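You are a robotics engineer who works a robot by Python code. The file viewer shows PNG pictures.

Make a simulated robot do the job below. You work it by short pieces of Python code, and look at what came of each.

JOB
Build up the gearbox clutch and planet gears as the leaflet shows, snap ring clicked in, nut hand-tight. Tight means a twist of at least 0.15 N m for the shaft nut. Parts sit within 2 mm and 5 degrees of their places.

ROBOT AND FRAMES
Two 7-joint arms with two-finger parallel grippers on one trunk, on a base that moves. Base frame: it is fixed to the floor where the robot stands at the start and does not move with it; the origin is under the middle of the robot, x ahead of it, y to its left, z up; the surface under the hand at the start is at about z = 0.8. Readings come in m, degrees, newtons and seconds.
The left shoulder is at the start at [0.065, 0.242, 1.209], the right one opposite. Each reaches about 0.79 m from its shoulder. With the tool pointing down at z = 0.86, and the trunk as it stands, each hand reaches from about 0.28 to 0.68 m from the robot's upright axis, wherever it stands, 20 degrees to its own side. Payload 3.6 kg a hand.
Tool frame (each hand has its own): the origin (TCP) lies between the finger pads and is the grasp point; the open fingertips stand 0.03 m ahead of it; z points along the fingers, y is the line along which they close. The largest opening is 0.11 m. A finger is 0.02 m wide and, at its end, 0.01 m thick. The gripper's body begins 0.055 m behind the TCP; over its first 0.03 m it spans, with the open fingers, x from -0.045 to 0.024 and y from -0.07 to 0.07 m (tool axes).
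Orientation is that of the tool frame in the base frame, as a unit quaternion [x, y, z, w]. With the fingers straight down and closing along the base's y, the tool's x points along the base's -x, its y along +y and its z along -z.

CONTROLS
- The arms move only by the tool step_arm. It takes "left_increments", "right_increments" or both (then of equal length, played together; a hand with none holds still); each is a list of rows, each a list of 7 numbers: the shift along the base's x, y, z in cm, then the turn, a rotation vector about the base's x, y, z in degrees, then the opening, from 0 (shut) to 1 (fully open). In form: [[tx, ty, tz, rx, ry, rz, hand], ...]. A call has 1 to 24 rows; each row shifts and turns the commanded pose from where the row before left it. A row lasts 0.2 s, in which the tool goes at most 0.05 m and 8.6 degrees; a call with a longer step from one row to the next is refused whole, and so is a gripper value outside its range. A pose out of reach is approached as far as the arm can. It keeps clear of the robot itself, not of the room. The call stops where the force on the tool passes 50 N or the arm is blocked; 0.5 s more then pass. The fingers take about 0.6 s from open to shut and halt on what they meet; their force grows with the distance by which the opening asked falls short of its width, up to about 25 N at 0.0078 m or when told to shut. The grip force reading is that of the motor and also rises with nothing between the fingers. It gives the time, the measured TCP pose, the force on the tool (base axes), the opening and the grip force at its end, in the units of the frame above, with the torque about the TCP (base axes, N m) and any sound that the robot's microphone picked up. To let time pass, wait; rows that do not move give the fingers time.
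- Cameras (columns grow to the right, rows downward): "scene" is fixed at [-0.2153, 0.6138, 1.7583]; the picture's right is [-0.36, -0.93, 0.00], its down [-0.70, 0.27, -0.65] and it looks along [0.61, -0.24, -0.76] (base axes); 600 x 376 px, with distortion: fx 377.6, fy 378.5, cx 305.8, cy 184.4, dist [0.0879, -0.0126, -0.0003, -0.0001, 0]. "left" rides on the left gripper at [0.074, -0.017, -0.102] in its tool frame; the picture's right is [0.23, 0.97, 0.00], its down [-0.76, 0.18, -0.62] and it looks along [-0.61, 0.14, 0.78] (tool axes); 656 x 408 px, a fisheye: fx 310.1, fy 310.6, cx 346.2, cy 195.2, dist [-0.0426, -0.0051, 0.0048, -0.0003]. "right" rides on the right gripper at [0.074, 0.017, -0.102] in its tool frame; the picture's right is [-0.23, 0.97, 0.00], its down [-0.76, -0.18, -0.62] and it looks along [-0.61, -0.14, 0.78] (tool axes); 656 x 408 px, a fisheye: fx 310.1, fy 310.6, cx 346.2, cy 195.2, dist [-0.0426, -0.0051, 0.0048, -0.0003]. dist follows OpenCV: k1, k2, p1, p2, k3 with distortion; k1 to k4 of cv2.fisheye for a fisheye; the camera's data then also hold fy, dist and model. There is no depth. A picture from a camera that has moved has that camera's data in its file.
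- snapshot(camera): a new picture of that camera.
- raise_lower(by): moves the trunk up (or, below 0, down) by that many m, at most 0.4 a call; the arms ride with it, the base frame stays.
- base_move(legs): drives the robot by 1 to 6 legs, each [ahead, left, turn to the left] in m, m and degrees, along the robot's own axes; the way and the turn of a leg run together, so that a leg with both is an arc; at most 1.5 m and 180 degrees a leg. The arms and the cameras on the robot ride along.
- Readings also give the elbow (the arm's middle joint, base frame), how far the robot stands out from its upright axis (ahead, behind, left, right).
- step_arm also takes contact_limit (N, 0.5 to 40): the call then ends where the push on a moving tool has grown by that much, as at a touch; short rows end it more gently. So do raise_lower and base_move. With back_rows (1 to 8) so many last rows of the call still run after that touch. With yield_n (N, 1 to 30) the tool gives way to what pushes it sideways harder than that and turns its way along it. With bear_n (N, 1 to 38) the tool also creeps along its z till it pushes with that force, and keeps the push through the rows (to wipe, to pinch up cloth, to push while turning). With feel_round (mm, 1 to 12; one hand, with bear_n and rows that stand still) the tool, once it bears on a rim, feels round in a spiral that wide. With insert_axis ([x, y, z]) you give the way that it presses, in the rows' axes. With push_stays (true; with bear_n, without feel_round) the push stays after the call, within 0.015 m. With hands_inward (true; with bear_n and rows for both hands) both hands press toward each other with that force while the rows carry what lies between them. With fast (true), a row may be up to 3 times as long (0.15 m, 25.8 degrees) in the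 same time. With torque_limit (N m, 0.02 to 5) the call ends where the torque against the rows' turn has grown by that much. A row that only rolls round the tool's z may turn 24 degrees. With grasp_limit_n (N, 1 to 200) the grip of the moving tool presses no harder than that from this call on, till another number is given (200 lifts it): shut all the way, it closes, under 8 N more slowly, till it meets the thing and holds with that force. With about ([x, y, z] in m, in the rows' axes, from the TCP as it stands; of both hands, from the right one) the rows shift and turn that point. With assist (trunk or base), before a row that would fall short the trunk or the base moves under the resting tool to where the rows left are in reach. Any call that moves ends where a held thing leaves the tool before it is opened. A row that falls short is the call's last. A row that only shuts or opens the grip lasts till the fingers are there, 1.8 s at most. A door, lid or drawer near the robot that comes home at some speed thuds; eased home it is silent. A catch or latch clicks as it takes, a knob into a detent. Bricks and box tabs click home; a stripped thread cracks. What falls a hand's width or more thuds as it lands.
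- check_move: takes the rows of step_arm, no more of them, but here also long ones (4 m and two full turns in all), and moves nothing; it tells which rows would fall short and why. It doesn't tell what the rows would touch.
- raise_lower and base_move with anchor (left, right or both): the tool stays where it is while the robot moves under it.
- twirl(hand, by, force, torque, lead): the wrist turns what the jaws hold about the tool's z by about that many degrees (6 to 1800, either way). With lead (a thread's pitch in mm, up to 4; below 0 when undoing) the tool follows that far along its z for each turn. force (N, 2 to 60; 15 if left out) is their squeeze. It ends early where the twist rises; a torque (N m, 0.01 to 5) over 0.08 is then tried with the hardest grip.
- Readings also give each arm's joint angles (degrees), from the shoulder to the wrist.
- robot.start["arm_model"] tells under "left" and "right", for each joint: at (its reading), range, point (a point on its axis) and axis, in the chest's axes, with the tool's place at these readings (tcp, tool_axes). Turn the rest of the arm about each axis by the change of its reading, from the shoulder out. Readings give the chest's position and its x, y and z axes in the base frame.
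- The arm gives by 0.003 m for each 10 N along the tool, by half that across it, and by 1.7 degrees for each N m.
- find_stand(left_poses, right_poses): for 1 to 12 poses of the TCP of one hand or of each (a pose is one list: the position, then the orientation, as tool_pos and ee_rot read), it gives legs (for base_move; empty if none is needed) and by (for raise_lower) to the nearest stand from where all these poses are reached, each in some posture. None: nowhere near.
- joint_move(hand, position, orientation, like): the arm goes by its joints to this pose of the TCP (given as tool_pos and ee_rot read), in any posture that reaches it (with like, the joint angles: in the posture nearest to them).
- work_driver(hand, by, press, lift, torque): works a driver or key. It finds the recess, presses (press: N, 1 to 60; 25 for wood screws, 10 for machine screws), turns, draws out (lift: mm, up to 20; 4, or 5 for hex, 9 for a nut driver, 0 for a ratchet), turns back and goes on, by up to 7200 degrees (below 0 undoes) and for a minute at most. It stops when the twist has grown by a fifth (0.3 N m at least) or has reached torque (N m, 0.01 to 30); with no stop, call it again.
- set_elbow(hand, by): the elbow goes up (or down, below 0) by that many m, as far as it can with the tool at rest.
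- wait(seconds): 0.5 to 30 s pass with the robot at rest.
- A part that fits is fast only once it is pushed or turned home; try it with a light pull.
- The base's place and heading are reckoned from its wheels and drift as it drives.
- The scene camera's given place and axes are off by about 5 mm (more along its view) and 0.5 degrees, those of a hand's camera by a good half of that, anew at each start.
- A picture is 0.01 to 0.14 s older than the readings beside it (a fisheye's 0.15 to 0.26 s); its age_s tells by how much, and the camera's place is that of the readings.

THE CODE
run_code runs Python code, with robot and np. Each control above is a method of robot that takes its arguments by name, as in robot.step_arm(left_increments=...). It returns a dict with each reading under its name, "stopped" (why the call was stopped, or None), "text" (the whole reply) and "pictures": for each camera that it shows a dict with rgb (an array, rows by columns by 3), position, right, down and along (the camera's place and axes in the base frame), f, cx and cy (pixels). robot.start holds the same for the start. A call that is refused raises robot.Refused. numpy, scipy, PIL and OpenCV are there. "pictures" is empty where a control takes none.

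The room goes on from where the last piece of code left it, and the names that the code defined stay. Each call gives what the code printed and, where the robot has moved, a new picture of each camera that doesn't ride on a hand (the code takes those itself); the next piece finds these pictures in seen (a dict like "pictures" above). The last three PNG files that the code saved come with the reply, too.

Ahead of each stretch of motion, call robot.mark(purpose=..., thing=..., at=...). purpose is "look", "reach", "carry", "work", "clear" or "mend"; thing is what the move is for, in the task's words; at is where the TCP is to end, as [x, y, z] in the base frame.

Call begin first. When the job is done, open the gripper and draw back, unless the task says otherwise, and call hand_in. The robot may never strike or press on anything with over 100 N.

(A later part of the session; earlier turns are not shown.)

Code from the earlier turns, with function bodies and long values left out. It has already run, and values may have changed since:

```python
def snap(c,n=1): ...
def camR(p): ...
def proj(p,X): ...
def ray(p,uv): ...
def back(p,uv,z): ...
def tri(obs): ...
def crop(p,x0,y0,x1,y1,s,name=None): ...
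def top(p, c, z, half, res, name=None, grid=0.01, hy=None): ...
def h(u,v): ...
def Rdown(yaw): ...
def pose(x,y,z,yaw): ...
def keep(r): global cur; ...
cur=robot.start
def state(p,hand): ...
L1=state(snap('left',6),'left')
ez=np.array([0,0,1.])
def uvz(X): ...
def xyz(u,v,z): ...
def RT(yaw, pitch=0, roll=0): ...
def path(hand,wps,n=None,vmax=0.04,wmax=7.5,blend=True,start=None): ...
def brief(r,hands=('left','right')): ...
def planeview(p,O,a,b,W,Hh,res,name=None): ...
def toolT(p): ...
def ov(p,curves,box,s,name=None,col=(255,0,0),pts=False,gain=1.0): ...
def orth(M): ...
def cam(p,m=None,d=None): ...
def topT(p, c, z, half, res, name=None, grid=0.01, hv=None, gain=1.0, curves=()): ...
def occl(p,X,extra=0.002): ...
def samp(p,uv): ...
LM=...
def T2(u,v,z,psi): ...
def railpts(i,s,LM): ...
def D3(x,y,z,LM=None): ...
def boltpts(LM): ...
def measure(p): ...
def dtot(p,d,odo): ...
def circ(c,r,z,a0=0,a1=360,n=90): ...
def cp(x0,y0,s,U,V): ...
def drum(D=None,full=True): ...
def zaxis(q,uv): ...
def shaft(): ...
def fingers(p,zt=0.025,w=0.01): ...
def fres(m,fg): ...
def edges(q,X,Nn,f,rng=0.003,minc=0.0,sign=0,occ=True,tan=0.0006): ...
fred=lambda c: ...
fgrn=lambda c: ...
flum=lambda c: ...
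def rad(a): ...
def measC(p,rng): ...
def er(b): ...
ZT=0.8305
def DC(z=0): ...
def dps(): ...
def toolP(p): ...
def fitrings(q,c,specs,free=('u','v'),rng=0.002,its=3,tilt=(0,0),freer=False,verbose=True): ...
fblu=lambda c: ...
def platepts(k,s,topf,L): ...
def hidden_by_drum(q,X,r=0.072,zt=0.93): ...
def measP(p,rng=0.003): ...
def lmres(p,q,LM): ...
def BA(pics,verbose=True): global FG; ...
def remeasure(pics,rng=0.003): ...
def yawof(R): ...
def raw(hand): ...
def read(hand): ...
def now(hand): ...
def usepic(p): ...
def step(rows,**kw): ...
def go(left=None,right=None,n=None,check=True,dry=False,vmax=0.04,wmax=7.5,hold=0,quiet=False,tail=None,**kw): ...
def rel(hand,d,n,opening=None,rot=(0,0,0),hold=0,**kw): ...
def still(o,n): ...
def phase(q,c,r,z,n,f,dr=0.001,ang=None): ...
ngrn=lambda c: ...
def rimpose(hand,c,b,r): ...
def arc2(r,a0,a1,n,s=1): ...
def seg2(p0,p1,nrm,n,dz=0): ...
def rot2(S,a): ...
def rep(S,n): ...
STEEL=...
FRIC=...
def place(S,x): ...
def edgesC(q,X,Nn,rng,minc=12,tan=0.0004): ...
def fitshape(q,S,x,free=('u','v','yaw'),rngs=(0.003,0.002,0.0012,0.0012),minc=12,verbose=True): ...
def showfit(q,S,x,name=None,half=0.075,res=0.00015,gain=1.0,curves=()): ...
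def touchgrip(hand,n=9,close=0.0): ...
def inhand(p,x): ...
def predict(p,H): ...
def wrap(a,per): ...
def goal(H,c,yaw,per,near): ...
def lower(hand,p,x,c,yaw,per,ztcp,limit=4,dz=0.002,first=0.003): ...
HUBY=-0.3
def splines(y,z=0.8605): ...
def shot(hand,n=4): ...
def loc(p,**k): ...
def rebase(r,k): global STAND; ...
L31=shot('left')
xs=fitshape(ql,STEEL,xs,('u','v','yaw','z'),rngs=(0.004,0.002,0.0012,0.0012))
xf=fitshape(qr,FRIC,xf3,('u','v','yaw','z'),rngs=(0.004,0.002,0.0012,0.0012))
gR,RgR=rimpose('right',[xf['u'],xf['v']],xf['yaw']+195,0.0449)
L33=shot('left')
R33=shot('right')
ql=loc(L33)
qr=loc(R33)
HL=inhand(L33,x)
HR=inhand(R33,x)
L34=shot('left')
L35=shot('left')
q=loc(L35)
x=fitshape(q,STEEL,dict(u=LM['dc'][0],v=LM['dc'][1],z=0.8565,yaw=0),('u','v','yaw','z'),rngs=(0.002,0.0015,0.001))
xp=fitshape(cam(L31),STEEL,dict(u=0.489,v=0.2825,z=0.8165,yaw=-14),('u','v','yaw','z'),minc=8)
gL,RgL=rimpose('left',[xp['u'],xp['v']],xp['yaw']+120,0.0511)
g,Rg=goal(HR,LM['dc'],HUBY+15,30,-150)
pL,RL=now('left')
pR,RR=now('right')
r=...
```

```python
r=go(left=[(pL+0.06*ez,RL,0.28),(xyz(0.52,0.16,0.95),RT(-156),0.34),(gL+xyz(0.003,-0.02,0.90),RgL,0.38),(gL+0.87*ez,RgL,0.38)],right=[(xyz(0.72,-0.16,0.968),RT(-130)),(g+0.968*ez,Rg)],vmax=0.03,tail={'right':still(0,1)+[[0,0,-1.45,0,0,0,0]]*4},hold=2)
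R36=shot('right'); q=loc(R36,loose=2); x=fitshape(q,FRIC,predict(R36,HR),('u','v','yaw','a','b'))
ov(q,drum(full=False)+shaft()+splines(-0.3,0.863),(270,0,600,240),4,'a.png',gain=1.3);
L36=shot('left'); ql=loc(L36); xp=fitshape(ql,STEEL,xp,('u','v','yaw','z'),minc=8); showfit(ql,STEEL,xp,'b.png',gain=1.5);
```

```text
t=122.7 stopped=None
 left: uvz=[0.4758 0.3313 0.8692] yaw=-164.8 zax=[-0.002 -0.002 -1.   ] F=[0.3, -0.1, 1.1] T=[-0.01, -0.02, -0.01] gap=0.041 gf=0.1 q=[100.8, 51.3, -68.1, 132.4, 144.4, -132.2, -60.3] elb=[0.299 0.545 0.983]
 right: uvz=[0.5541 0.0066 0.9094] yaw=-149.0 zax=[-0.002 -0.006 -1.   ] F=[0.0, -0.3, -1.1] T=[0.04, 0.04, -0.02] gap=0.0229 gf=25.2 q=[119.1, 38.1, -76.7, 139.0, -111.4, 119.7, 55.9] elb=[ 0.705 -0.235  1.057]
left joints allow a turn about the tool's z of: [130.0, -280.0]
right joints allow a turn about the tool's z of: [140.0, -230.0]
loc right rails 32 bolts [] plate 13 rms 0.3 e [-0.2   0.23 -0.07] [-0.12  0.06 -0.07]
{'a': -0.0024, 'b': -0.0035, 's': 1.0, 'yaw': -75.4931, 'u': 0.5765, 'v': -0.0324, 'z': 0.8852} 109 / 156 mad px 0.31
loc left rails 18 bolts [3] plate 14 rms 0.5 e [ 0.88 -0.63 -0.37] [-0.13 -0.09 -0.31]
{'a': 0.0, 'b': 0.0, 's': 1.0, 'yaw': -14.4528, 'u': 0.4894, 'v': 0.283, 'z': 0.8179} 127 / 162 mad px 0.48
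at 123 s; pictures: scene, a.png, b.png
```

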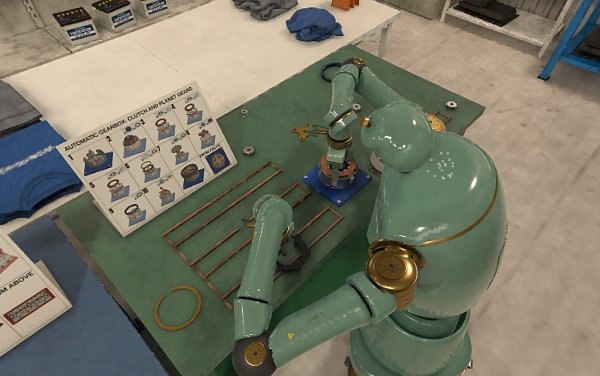

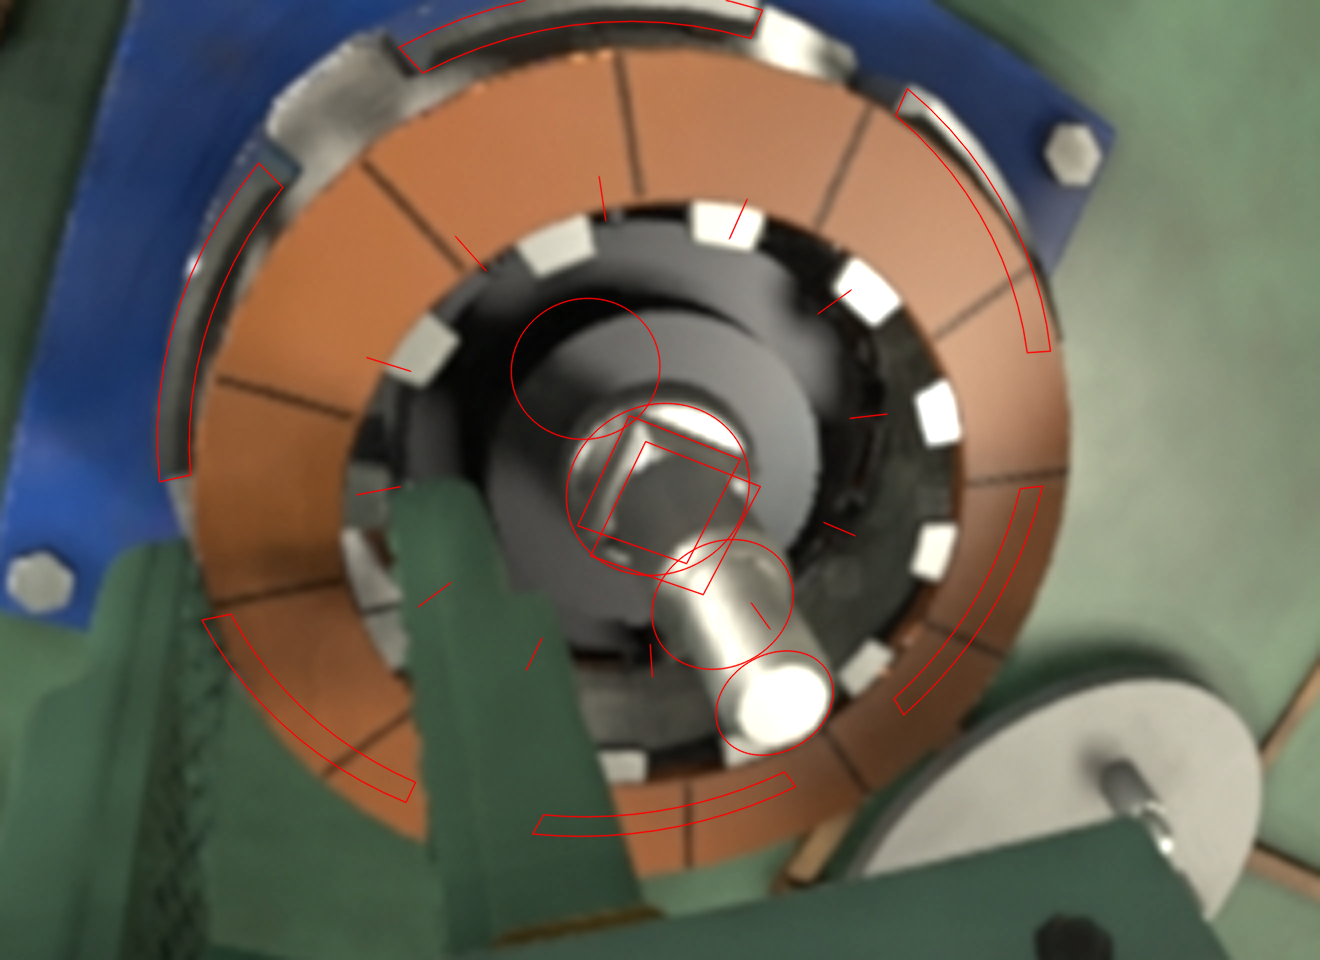

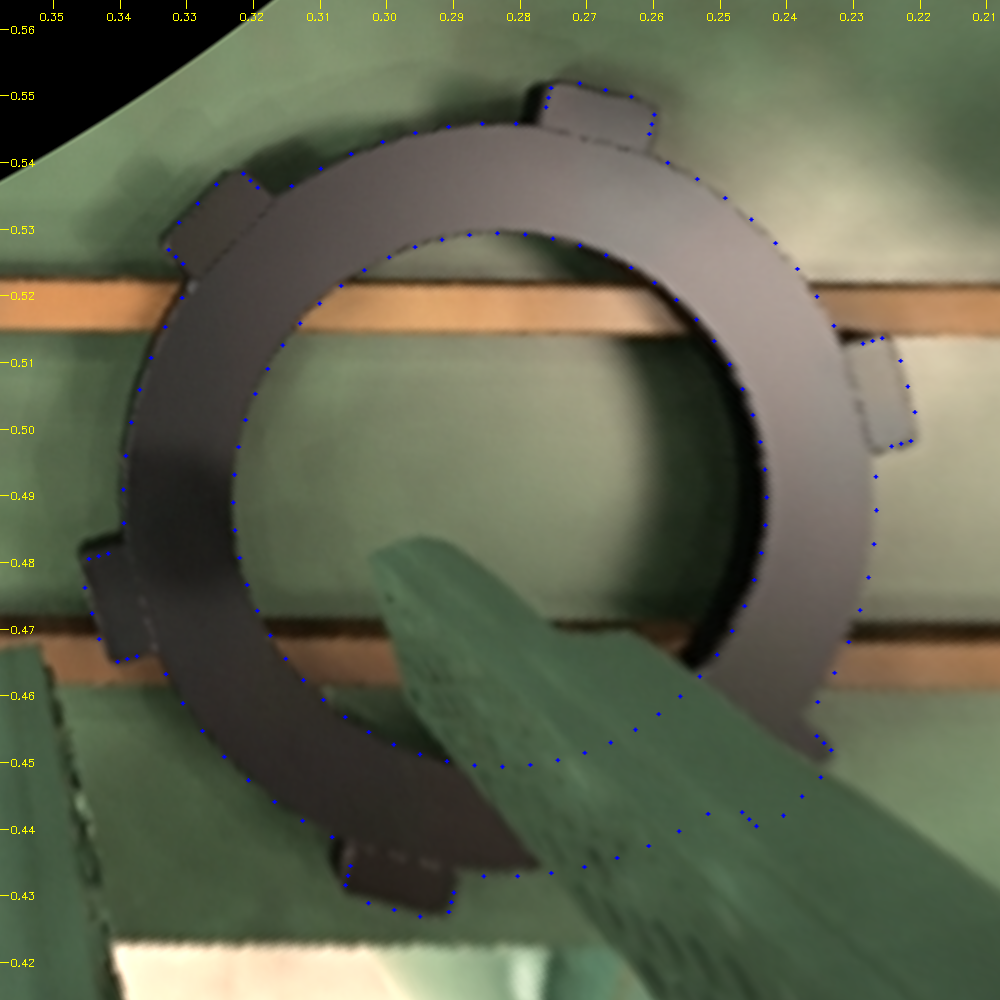

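```python
r=lower('right',R36,x,LM['dc'],HUBY+15,30,0.9018,dz=0.003)
assert not r['stopped']
usepic(L36); gL,RgL=rimpose('left',[xp['u'],xp['v']],xp['yaw']+120,0.0511)
robot.mark(purpose='reach',thing='pressure plate (left hand); right hand lets go of the friction disc',at=list(gL+0.84*ez))
rowsL=path('left',[(gL+0.852*ez,RgL,0.35),(gL+0.8402*ez,RgL,0.35)],4)+still(0.35,1)+still(0,3)
r=step({'right':still(0.255,len(rowsL)),'left':rowsL}); brief(r)
R37=shot('right'); q=loc(R37); usepic(R37)
x=fitshape(q,FRIC,dict(u=LM['dc'][0],v=LM['dc'][1],z=0.859,yaw=-15),('u','v','yaw','z'),rngs=(0.002,0.0015,0.001))
ov(q,[],(270,0,600,240),4,'a.png',gain=1.3); showfit(q,FRIC,x,'b.png');
L37=shot('left'); ql=loc(L37); usepic(L37); x=fitshape(ql,STEEL,xp,('u','v','yaw','z'),minc=8); HL=inhand(L37,x); print(HL)
crop(L37,0,0,656,408,2,'c.png');
```

```text
corr [ 0.21 -0.45  0.  ] 0.19
t=123.7 stopped=None
 right: uvz=[0.5537 0.0076 0.9018] yaw=-148.8 zax=[-0.002 -0.006 -1.   ] F=[0.4, 0.5, -0.6] T=[0.01, 0.01, -0.03] gap=0.0229 gf=25.2 q=[118.1, 38.3, -77.5, 139.5, -112.5, 119.0, 56.2] elb=[ 0.707 -0.235  1.052]
right joints allow a turn about the tool's z of: [140.0, -230.0]
t=125.8 stopped=None
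 left: uvz=[0.4767 0.333  0.8408] yaw=-164.2 zax=[-0.004 -0.004 -1.   ] F=[-1.4, 0.7, 0.0] T=[-0.1, 0.04, 0.02] gap=0.0241 gf=24.8 q=[94.9, 51.8, -67.8, 133.4, 137.7, -130.6, -61.9] elb=[0.291 0.545 0.961]
 right: uvz=[0.5538 0.0075 0.9016] yaw=-148.8 zax=[-0.002 -0.006 -1.   ] F=[0.7, 0.1, -0.2] T=[0.02, 0.03, 0.02] gap=0.0278 gf=0.0 q=[118.1, 38.4, -77.6, 139.4, -112.5, 119.0, 56.2] elb=[ 0.707 -0.237  1.05 ]
left joints allow a turn about the tool's z of: [130.0, -270.0]
right joints allow a turn about the tool's z of: [140.0, -230.0]
loc right rails 35 bolts [] plate 13 rms 0.31 e [ 0.42 -0.02 -0.34] [-0.1  -0.06 -0.2 ]
{'a': 0.0, 'b': 0.0, 's': 1.0, 'yaw': -15.0966, 'u': 0.577, 'v': -0.0339, 'z': 0.8592} 112 / 156 mad px 0.3
loc left rails 13 bolts [3] plate 6 rms 0.27 e [-0.13 -0.01  0.09] [0.04 0.05 0.01]
{'a': 0.0, 'b': 0.0, 's': 1.0, 'yaw': -14.216, 'u': 0.4895, 'v': 0.2833, 'z': 0.8172} 111 / 162 mad px 0.42
{'c': array([9.24883032e-05, 5.09555577e-02, 2.31722236e-02]), 'dy': np.float64(150.17842645352104)}
at 126 s; pictures: scene, a.png, b.png, c.png
```

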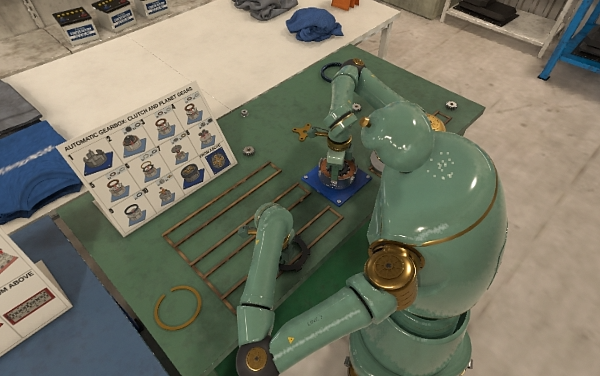

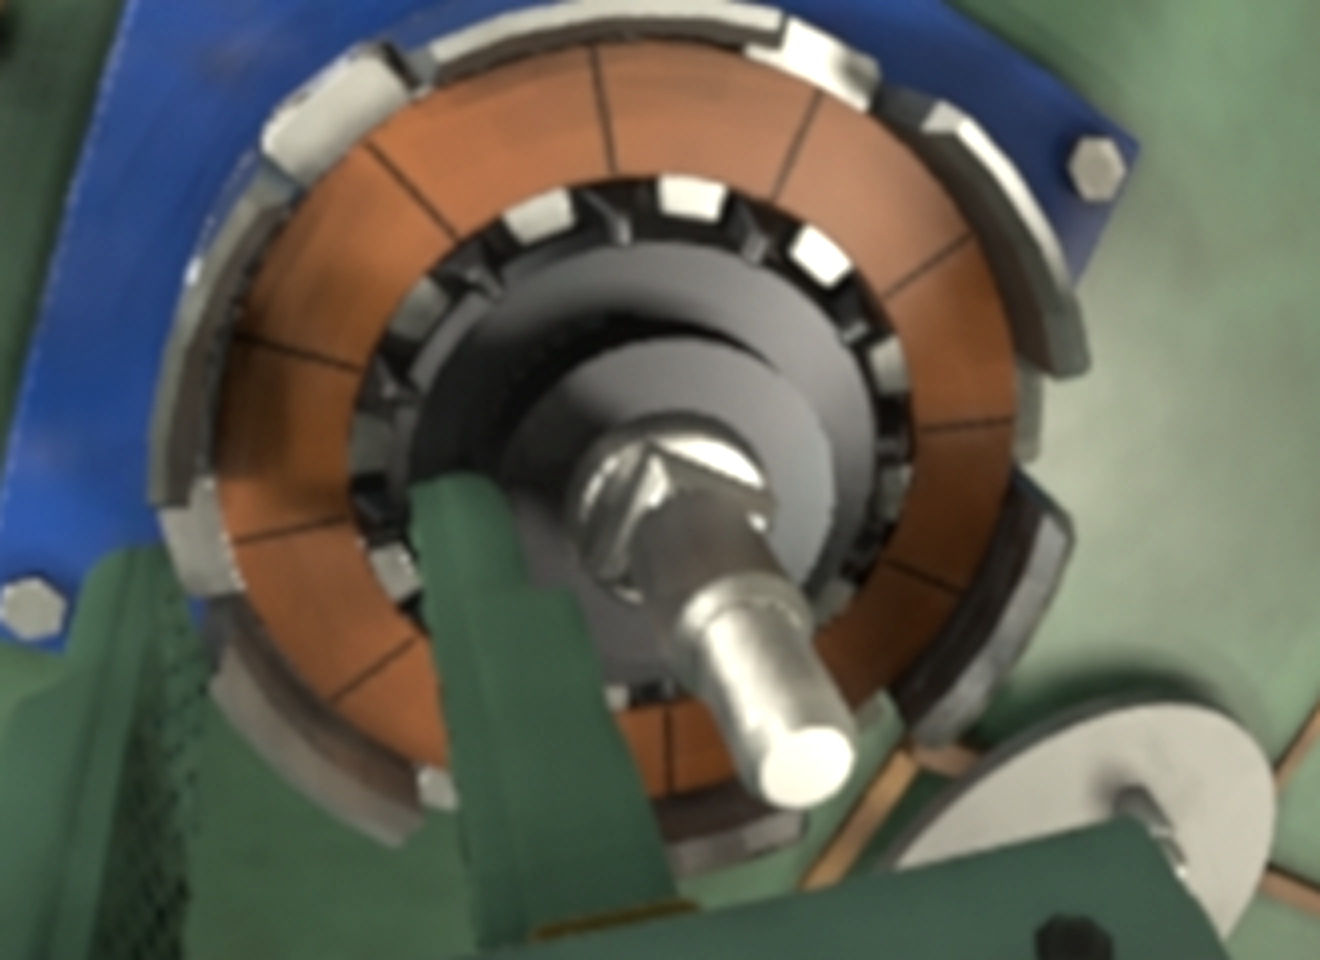

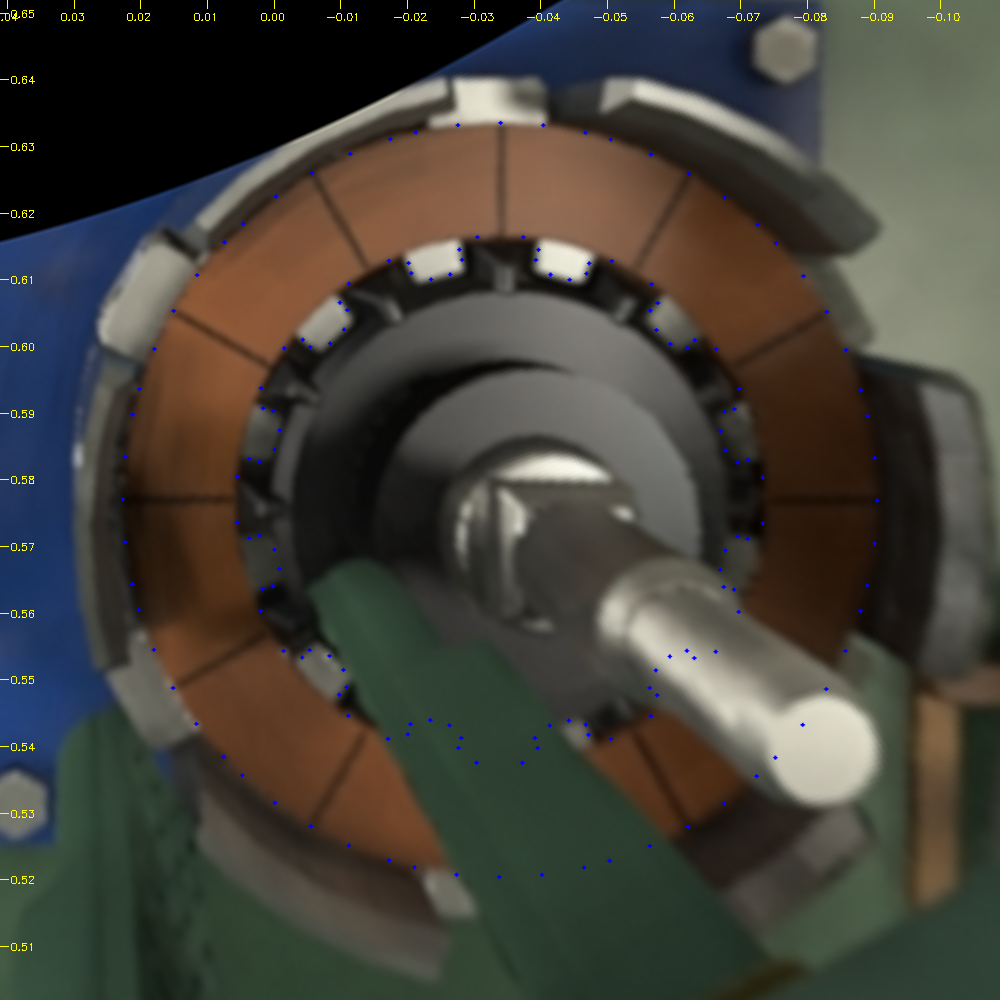

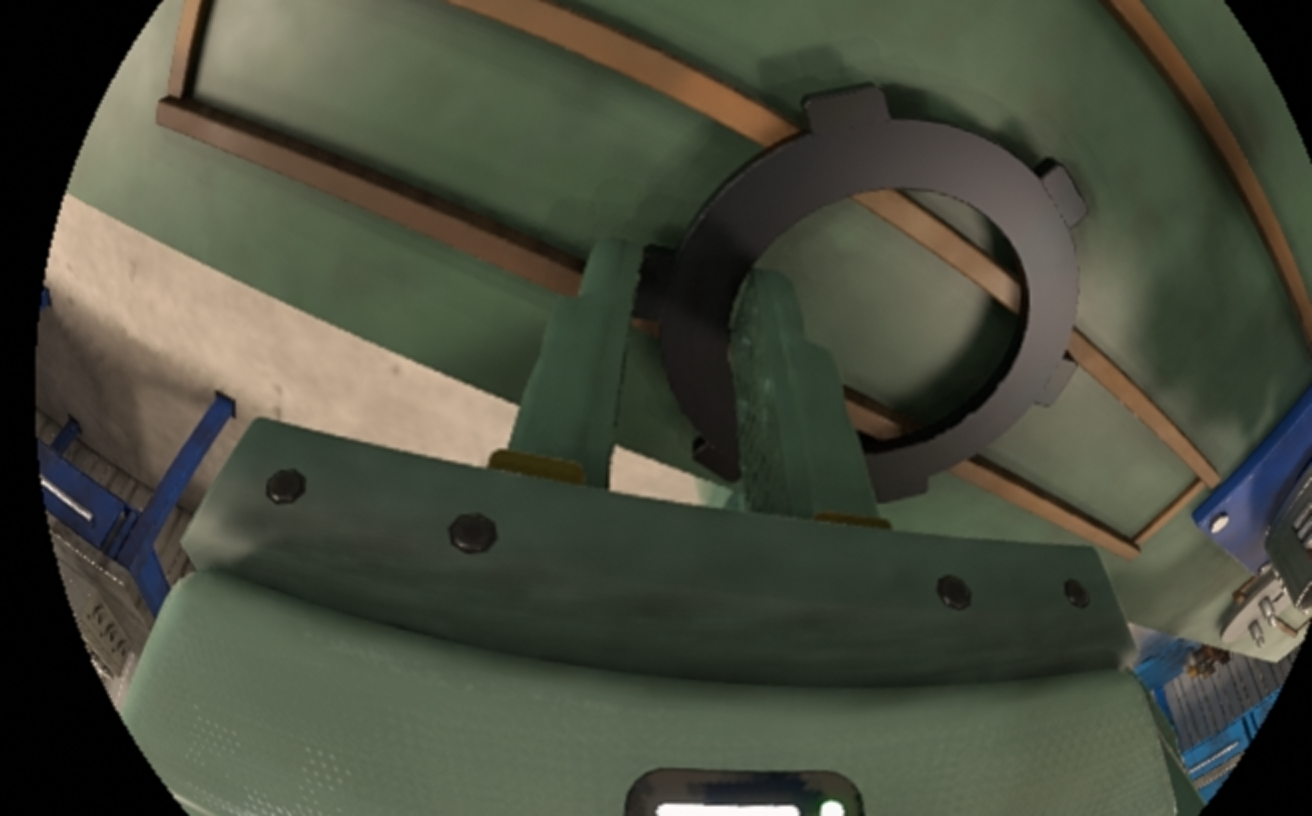

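```python
g,Rg=goal(HL,LM['dc'],dps(),60,-150); pL,RL=now('left'); pR,RR=now('right')
TW=[0.6032,-0.4298]
robot.mark(purpose='carry',thing='pressure plate',at=list(g+0.891*ez))
r=go(left=[(pL+0.06*ez,RL),(xyz(0.51,0.20,0.96),RT(-157)),(g+0.968*ez,Rg)],right=[(pR+0.065*ez,RR,0.255),(xyz(0.67,-0.17,0.968),RT(-150),0.4),(xyz(0.62,-0.39,0.915),RT(-160),0.55),(xyz(*TW,0.865),RT(-160),0.55)],tail={'left':still(0,1)+[[0,0,-1.5,0,0,0,0]]*4},hold=2)
L38=shot('left'); q=loc(L38,loose=1.5); x=fitshape(q,STEEL,predict(L38,HL),('u','v','yaw','a','b'),minc=8); print(predict(L38,HL))
ov(q,drum(full=False),(270,0,600,260),4,'a.png',gain=1.4);
R38=shot('right'); crop(R38,0,0,656,408,2,'b.png');
```

```text
t=130.6 stopped=None
 left: uvz=[0.5506 0.0129 0.9077] yaw=-150.5 zax=[-0.     0.004 -1.   ] F=[-0.3, -0.8, -3.9] T=[0.07, 0.14, -0.02] gap=0.0241 gf=25.2 q=[121.8, -10.7, -82.2, 98.6, 140.4, -115.0, -26.7] elb=[0.503 0.291 1.072]
 right: uvz=[ 0.6047 -0.4296  0.8653] yaw=-159.9 zax=[-0.004  0.    -1.   ] F=[-0.5, 0.1, 0.2] T=[0.0, -0.04, -0.03] gap=0.061 gf=0.1 q=[114.3, 133.5, -81.5, 127.4, -129.7, 126.2, -45.6] elb=[ 0.329 -0.494  0.998]
left joints allow a turn about the tool's z of: [180.0, -240.0]
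right joints allow a turn about the tool's z of: [240.0, -140.0]
loc left rails 19 bolts [3] plate 16 rms 0.3 e [-0.92  0.19  0.21] [0.03 0.08 0.07]
{'a': -0.0081, 'b': 0.0132, 's': 1.0, 'yaw': -0.3063, 'u': 0.576, 'v': -0.0323, 'z': 0.8849} 110 / 162 mad px 0.37
{'u': np.float64(0.575734718852608), 'v': np.float64(-0.03221009921946637), 'z': np.float64(0.8848827239624416), 'yaw': np.float64(-0.334788784185605)}
at 131 s; pictures: scene, a.png, b.png
```

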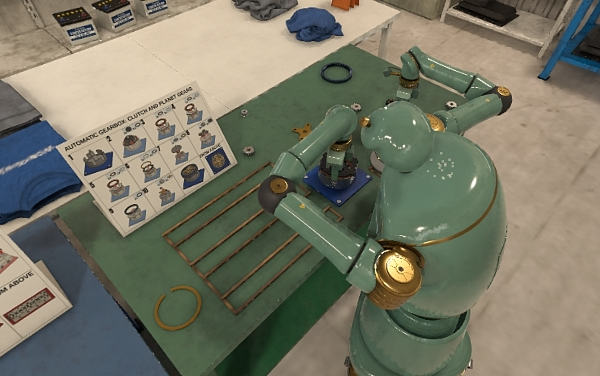

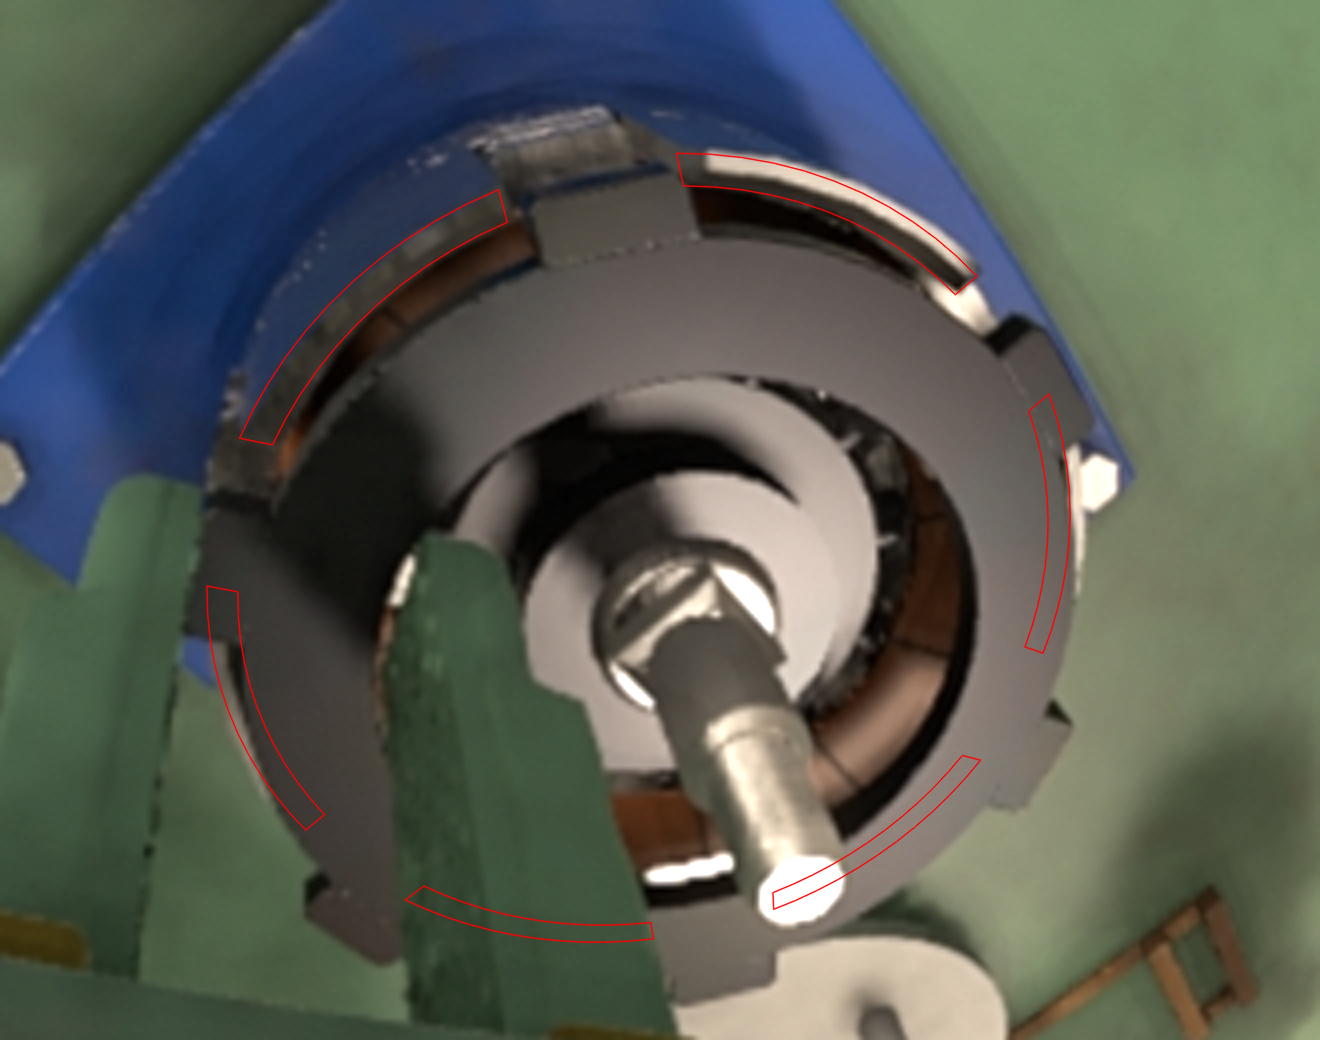

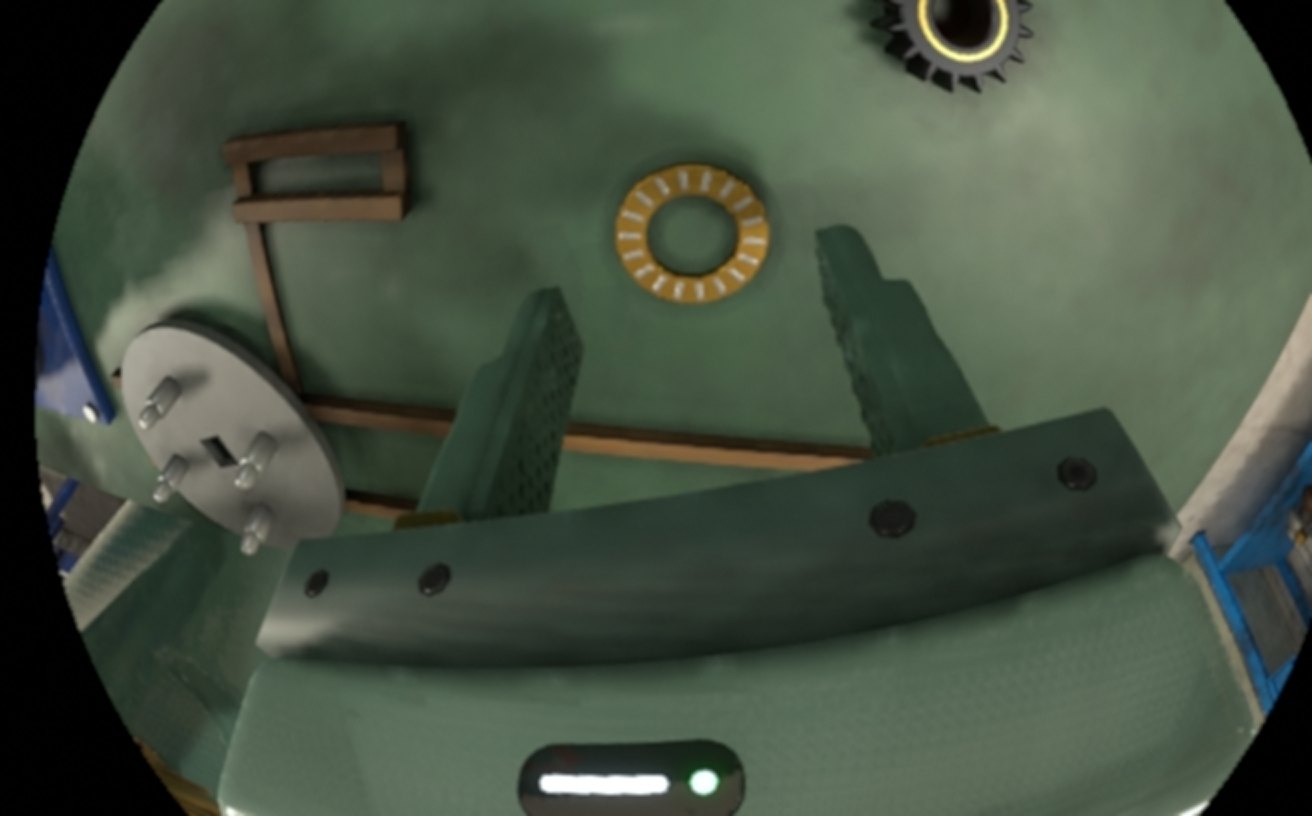

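```python
c=LM['dc']+uvz(er(120))[:2]*0.0003
r=lower('left',L38,x,c,dps(),60,0.8912,limit=5)
robot.mark(purpose='clear',thing='pressure plate',at=list(now('left')[0]+0.06*ez))
assert now('left')[0][2]<0.894
r=step({'left':still(0.28,3)}); brief(r,['left'])
L39=shot('left'); q=loc(L39); usepic(L39)
x=fitshape(q,STEEL,dict(u=LM['dc'][0],v=LM['dc'][1],z=0.8655,yaw=0),('u','v','yaw','z'),rngs=(0.002,0.0015,0.001),minc=8)
ov(q,[],(270,0,600,260),4,'a.png',gain=1.4); showfit(q,STEEL,x,'b.png',gain=1.4);
topT(cam(L1),[0.5833,0.5863],0.8055,0.075,0.00015,'c.png',curves=[circ([0.5833,0.5863],r_,0.8055) for r_ in (0.05,0.058)]);
```

```text
corr [ 0.79 -0.12  0.  ] -0.11
t=132.5 stopped=None
 left: uvz=[0.5515 0.0126 0.8916] yaw=-150.4 zax=[ 0.002  0.004 -1.   ] F=[-0.7, 2.5, 0.7] T=[0.05, 0.05, 0.04] gap=0.0241 gf=25.0 q=[119.7, -10.7, -83.5, 99.3, 137.6, -114.0, -26.8] elb=[0.504 0.298 1.06 ]
left joints allow a turn about the tool's z of: [180.0, -240.0]
t=133.7 stopped=None
 left: uvz=[0.5516 0.0103 0.8904] yaw=-150.4 zax=[ 0.002  0.    -1.   ] F=[-1.4, 1.2, 4.4] T=[-0.02, -0.01, 0.04] gap=0.0304 gf=0.0 q=[119.7, -10.7, -83.5, 99.3, 137.6, -113.9, -26.9] elb=[0.504 0.298 1.06 ]
left joints allow a turn about the tool's z of: [180.0, -240.0]
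loc left rails 15 bolts [] plate 19 rms 0.19 e [ 0.33 -0.42  0.59] [-0.03 -0.04  0.18]
{'a': 0.0, 'b': 0.0, 's': 1.0, 'yaw': -0.5677, 'u': 0.5774, 'v': -0.0326, 'z': 0.8667} 114 / 162 mad px 0.41
at 134 s; pictures: scene, a.png, b.png, c.png
```

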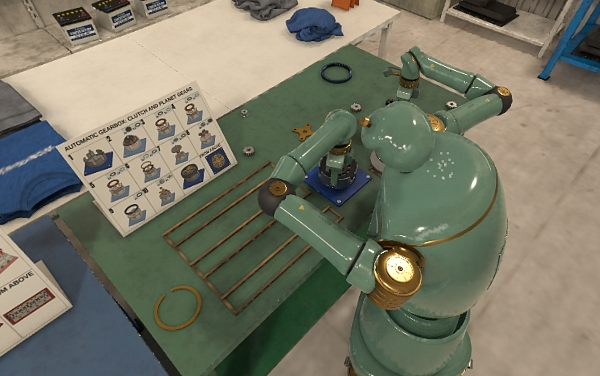

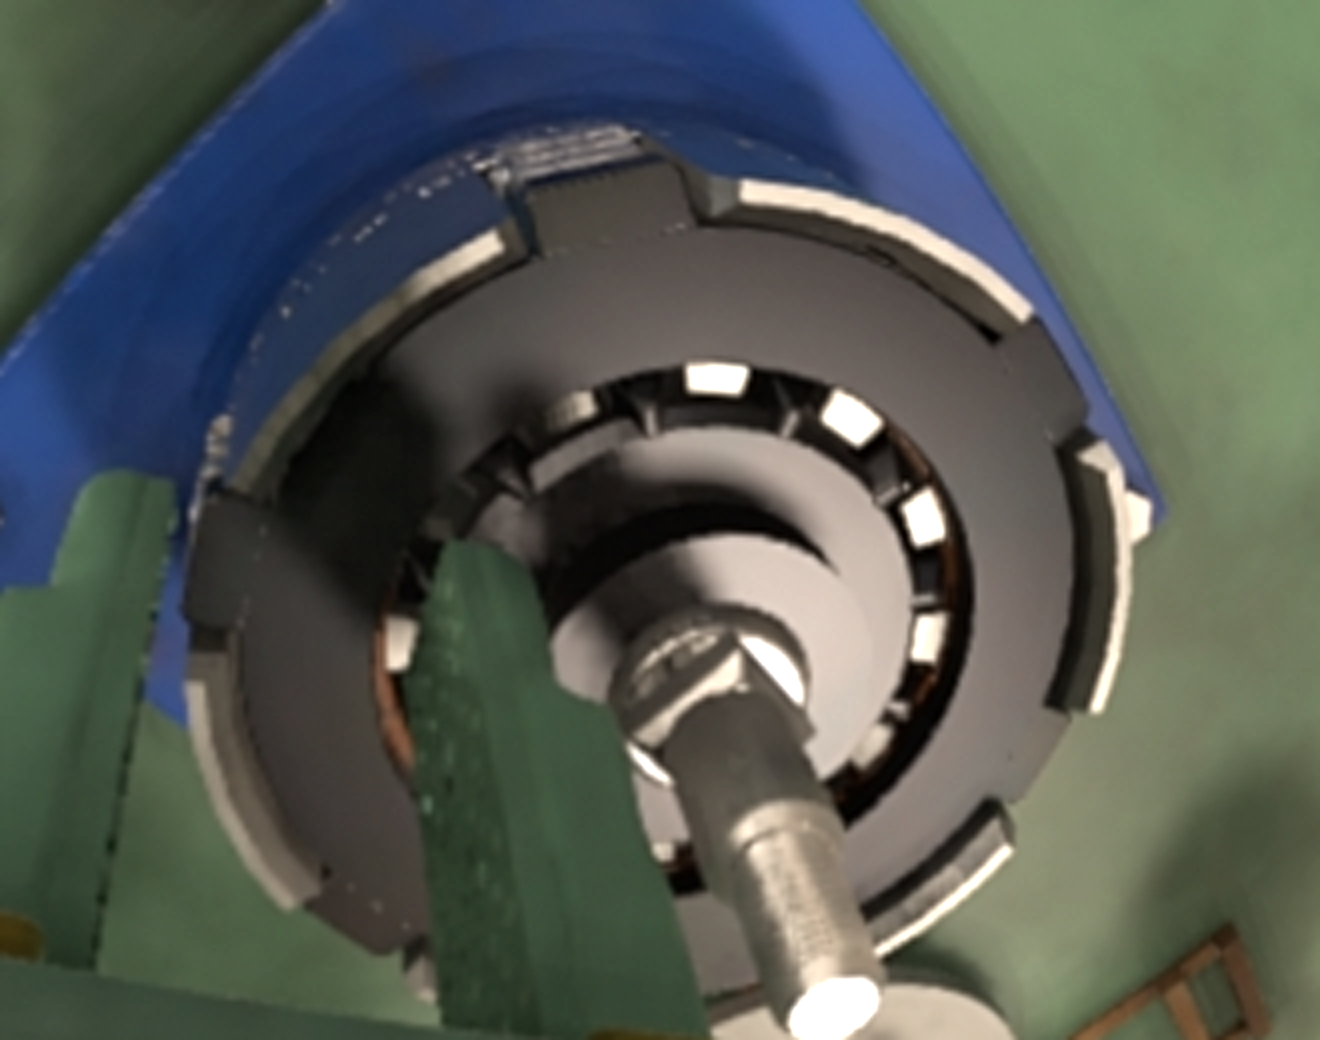

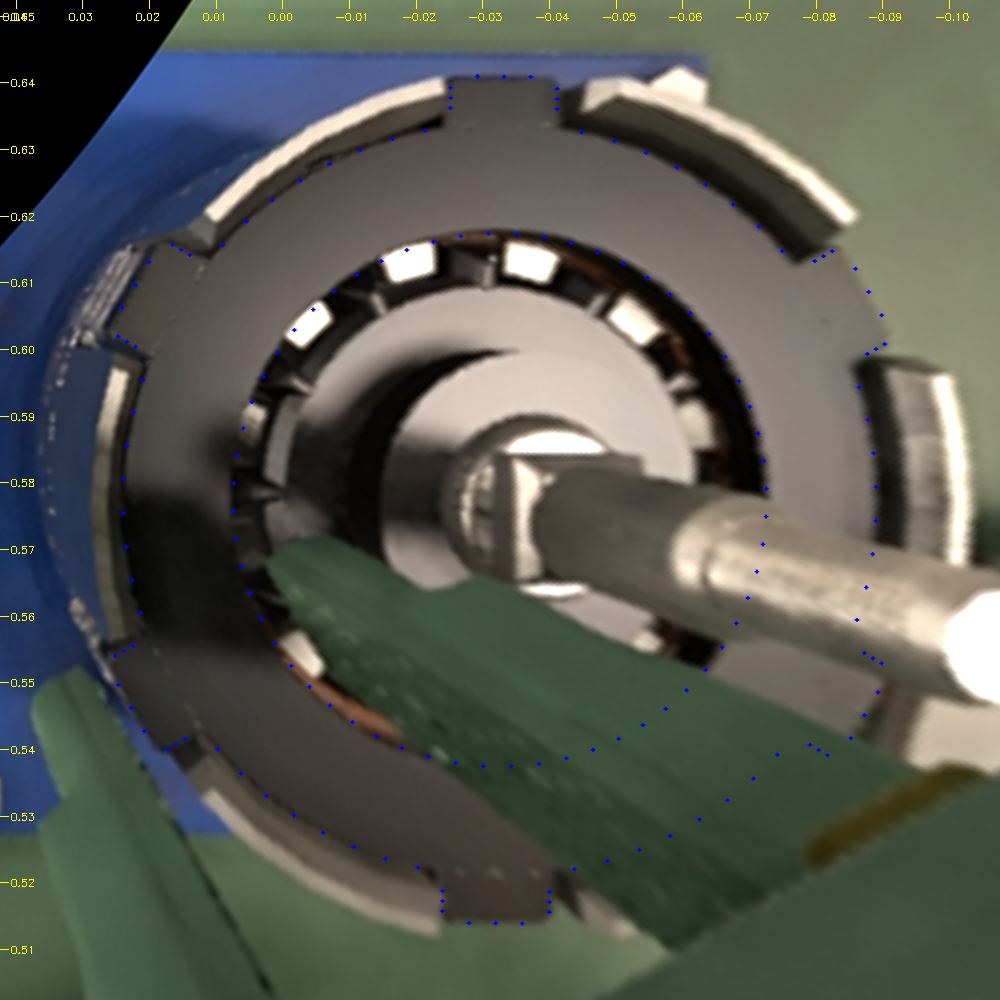

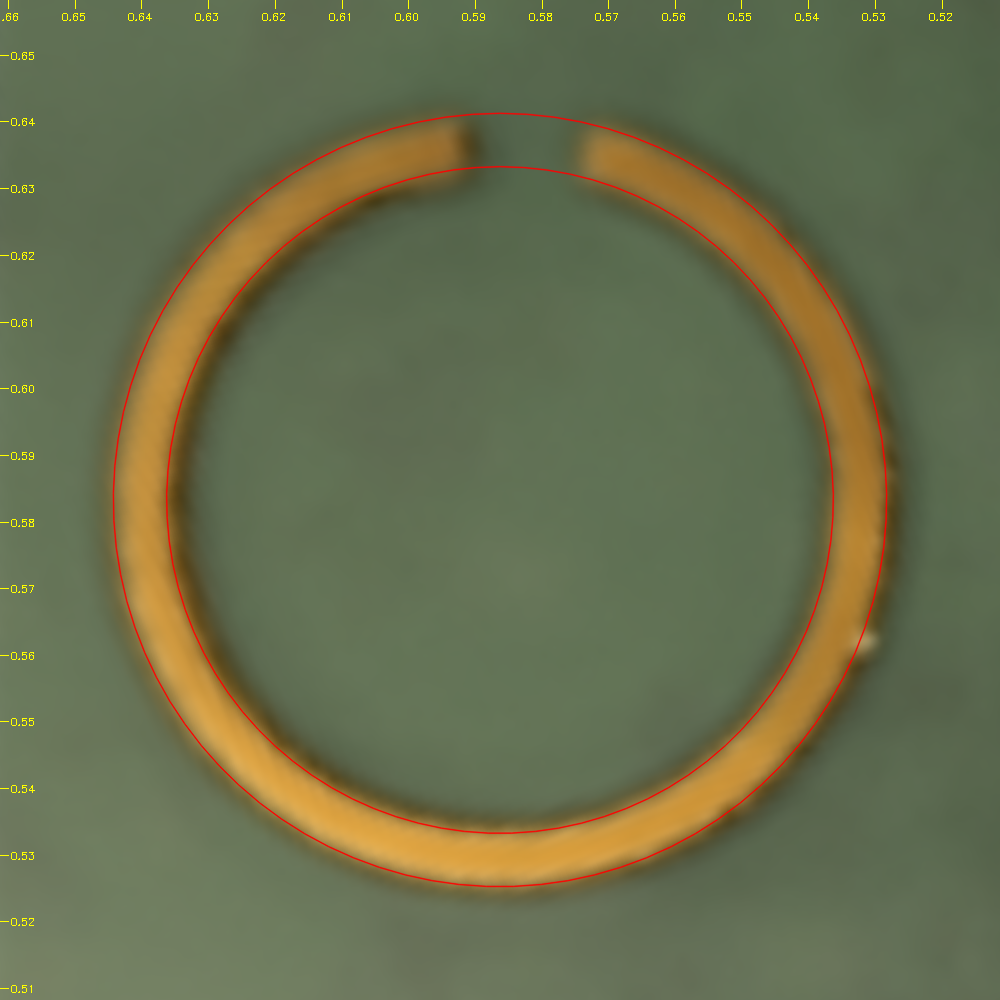

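```python
qr=loc(R38); usepic(R38)
THR=np.vstack([arc2(0.0225,0,354,60),arc2(0.0135,0,350,36,-1)])
xt=fitshape(qr,THR,dict(u=TW[0],v=TW[1],z=0.8062),('u','v','s'),rngs=(0.003,0.002,0.001))
xx,rr=fitrings(qr,[xt['u'],xt['v'],0.8062],[(0.0135,0,fred,1,0.05),(0.0225,0,fred,-1,0.05)],freer=True)
showfit(qr,THR,xt,'b.png',half=0.035,res=0.0001)
SN_=[0.5833,0.5863]; gL,RgL=rimpose('left',SN_,236,0.0531); pL,RL=now('left')
robot.mark(purpose='reach',thing='snap ring (left hand), thrust washer (right hand)',at=list(gL+ZT*ez))
gR=xyz(xt['u'],xt['v'],0); RgR=RT(-160)
r=go(left=[(pL+0.062*ez,RL,0.28),(xyz(0.55,0.25,0.95),RT(-95),0.25),(gL+xyz(0,-0.04,0.90),RgL,0.22),(gL+0.858*ez,RgL,0.22)],right=[(gR+0.846*ez,RgR,0.52),(gR+0.8345*ez,RgR,0.52)],hold=2)
L40=shot('left'); ql=loc(L40); usepic(L40)
def snapring(ro=0.0575,ri=0.0495,gap=9.5):
    S=[arc2(ro,gap+3,357-gap,70),arc2(ri,gap+3,357-gap,60,-1)]
    for s in (1,-1): S.append(rot2(seg2((ri+0.001,0),(ro-0.001,0),(0,-s),4),s*gap))
    return np.vstack(S)
SNP=snapring(); xn=fitshape(ql,SNP,dict(u=SN_[0],v=SN_[1],z=0.806,yaw=-4),('u','v','yaw','s'))
xx,rr=fitrings(ql,[xn['u'],xn['v'],0.806],[(0.0495,0,flum,1,0.05),(0.0575,0,flum,-1,0.05)],freer=True)
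showfit(ql,SNP,xn,'a.png');
```

```text
loc right rails 7 bolts [] plate 6 rms 0.55 e [1.11 2.43 0.02] [ 0.04 -0.05 -0.08]
{'a': 0.0, 'b': 0.0, 's': 0.9742, 'yaw': 0.0, 'u': 0.6042, 'v': -0.427, 'z': 0.8062} 96 / 96 mad px 0.23
{'u': 0.6043, 'v': -0.427, 'z': 0.8062, 'a': 0.0, 'b': 0.0} [0.0126 0.0225] [90, 90] mad px 0.14
t=138.5 stopped=None
 left: uvz=[0.5526 0.5427 0.8564] yaw=-34.0 zax=[ 0.001 -0.003 -1.   ] F=[0.4, 0.8, 0.4] T=[0.02, 0.01, 0.06] gap=0.0246 gf=0.0 q=[124.6, 57.4, -103.6, 91.0, 132.2, -107.5, 8.0] elb=[0.263 0.551 1.05 ]
 right: uvz=[ 0.6034 -0.4309  0.8351] yaw=-159.8 zax=[-0.004  0.004 -1.   ] F=[1.1, -0.2, 0.2] T=[0.01, -0.03, 0.02] gap=0.0579 gf=0.0 q=[116.2, 134.4, -88.5, 127.8, -130.7, 120.6, -43.3] elb=[ 0.324 -0.493  0.988]
left joints allow a turn about the tool's z of: [210.0, -180.0]
right joints allow a turn about the tool's z of: [240.0, -140.0]
loc left rails 1 bolts [] plate 0 rms 1.07 e [-0.11 -0.81  0.29] [-0.05  0.01  0.01]
{'a': 0.0, 'b': 0.0, 's': 0.9988, 'yaw': -2.8965, 'u': 0.5846, 'v': 0.5846, 'z': 0.806} 112 / 138 mad px 0.27
{'u': 0.5845, 'v': 0.5845, 'z': 0.806, 'a': 0.0, 'b': 0.0} [0.0498 0.0573] [63, 56] mad px 0.12
at 139 s; pictures: scene, b.png, a.png
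```

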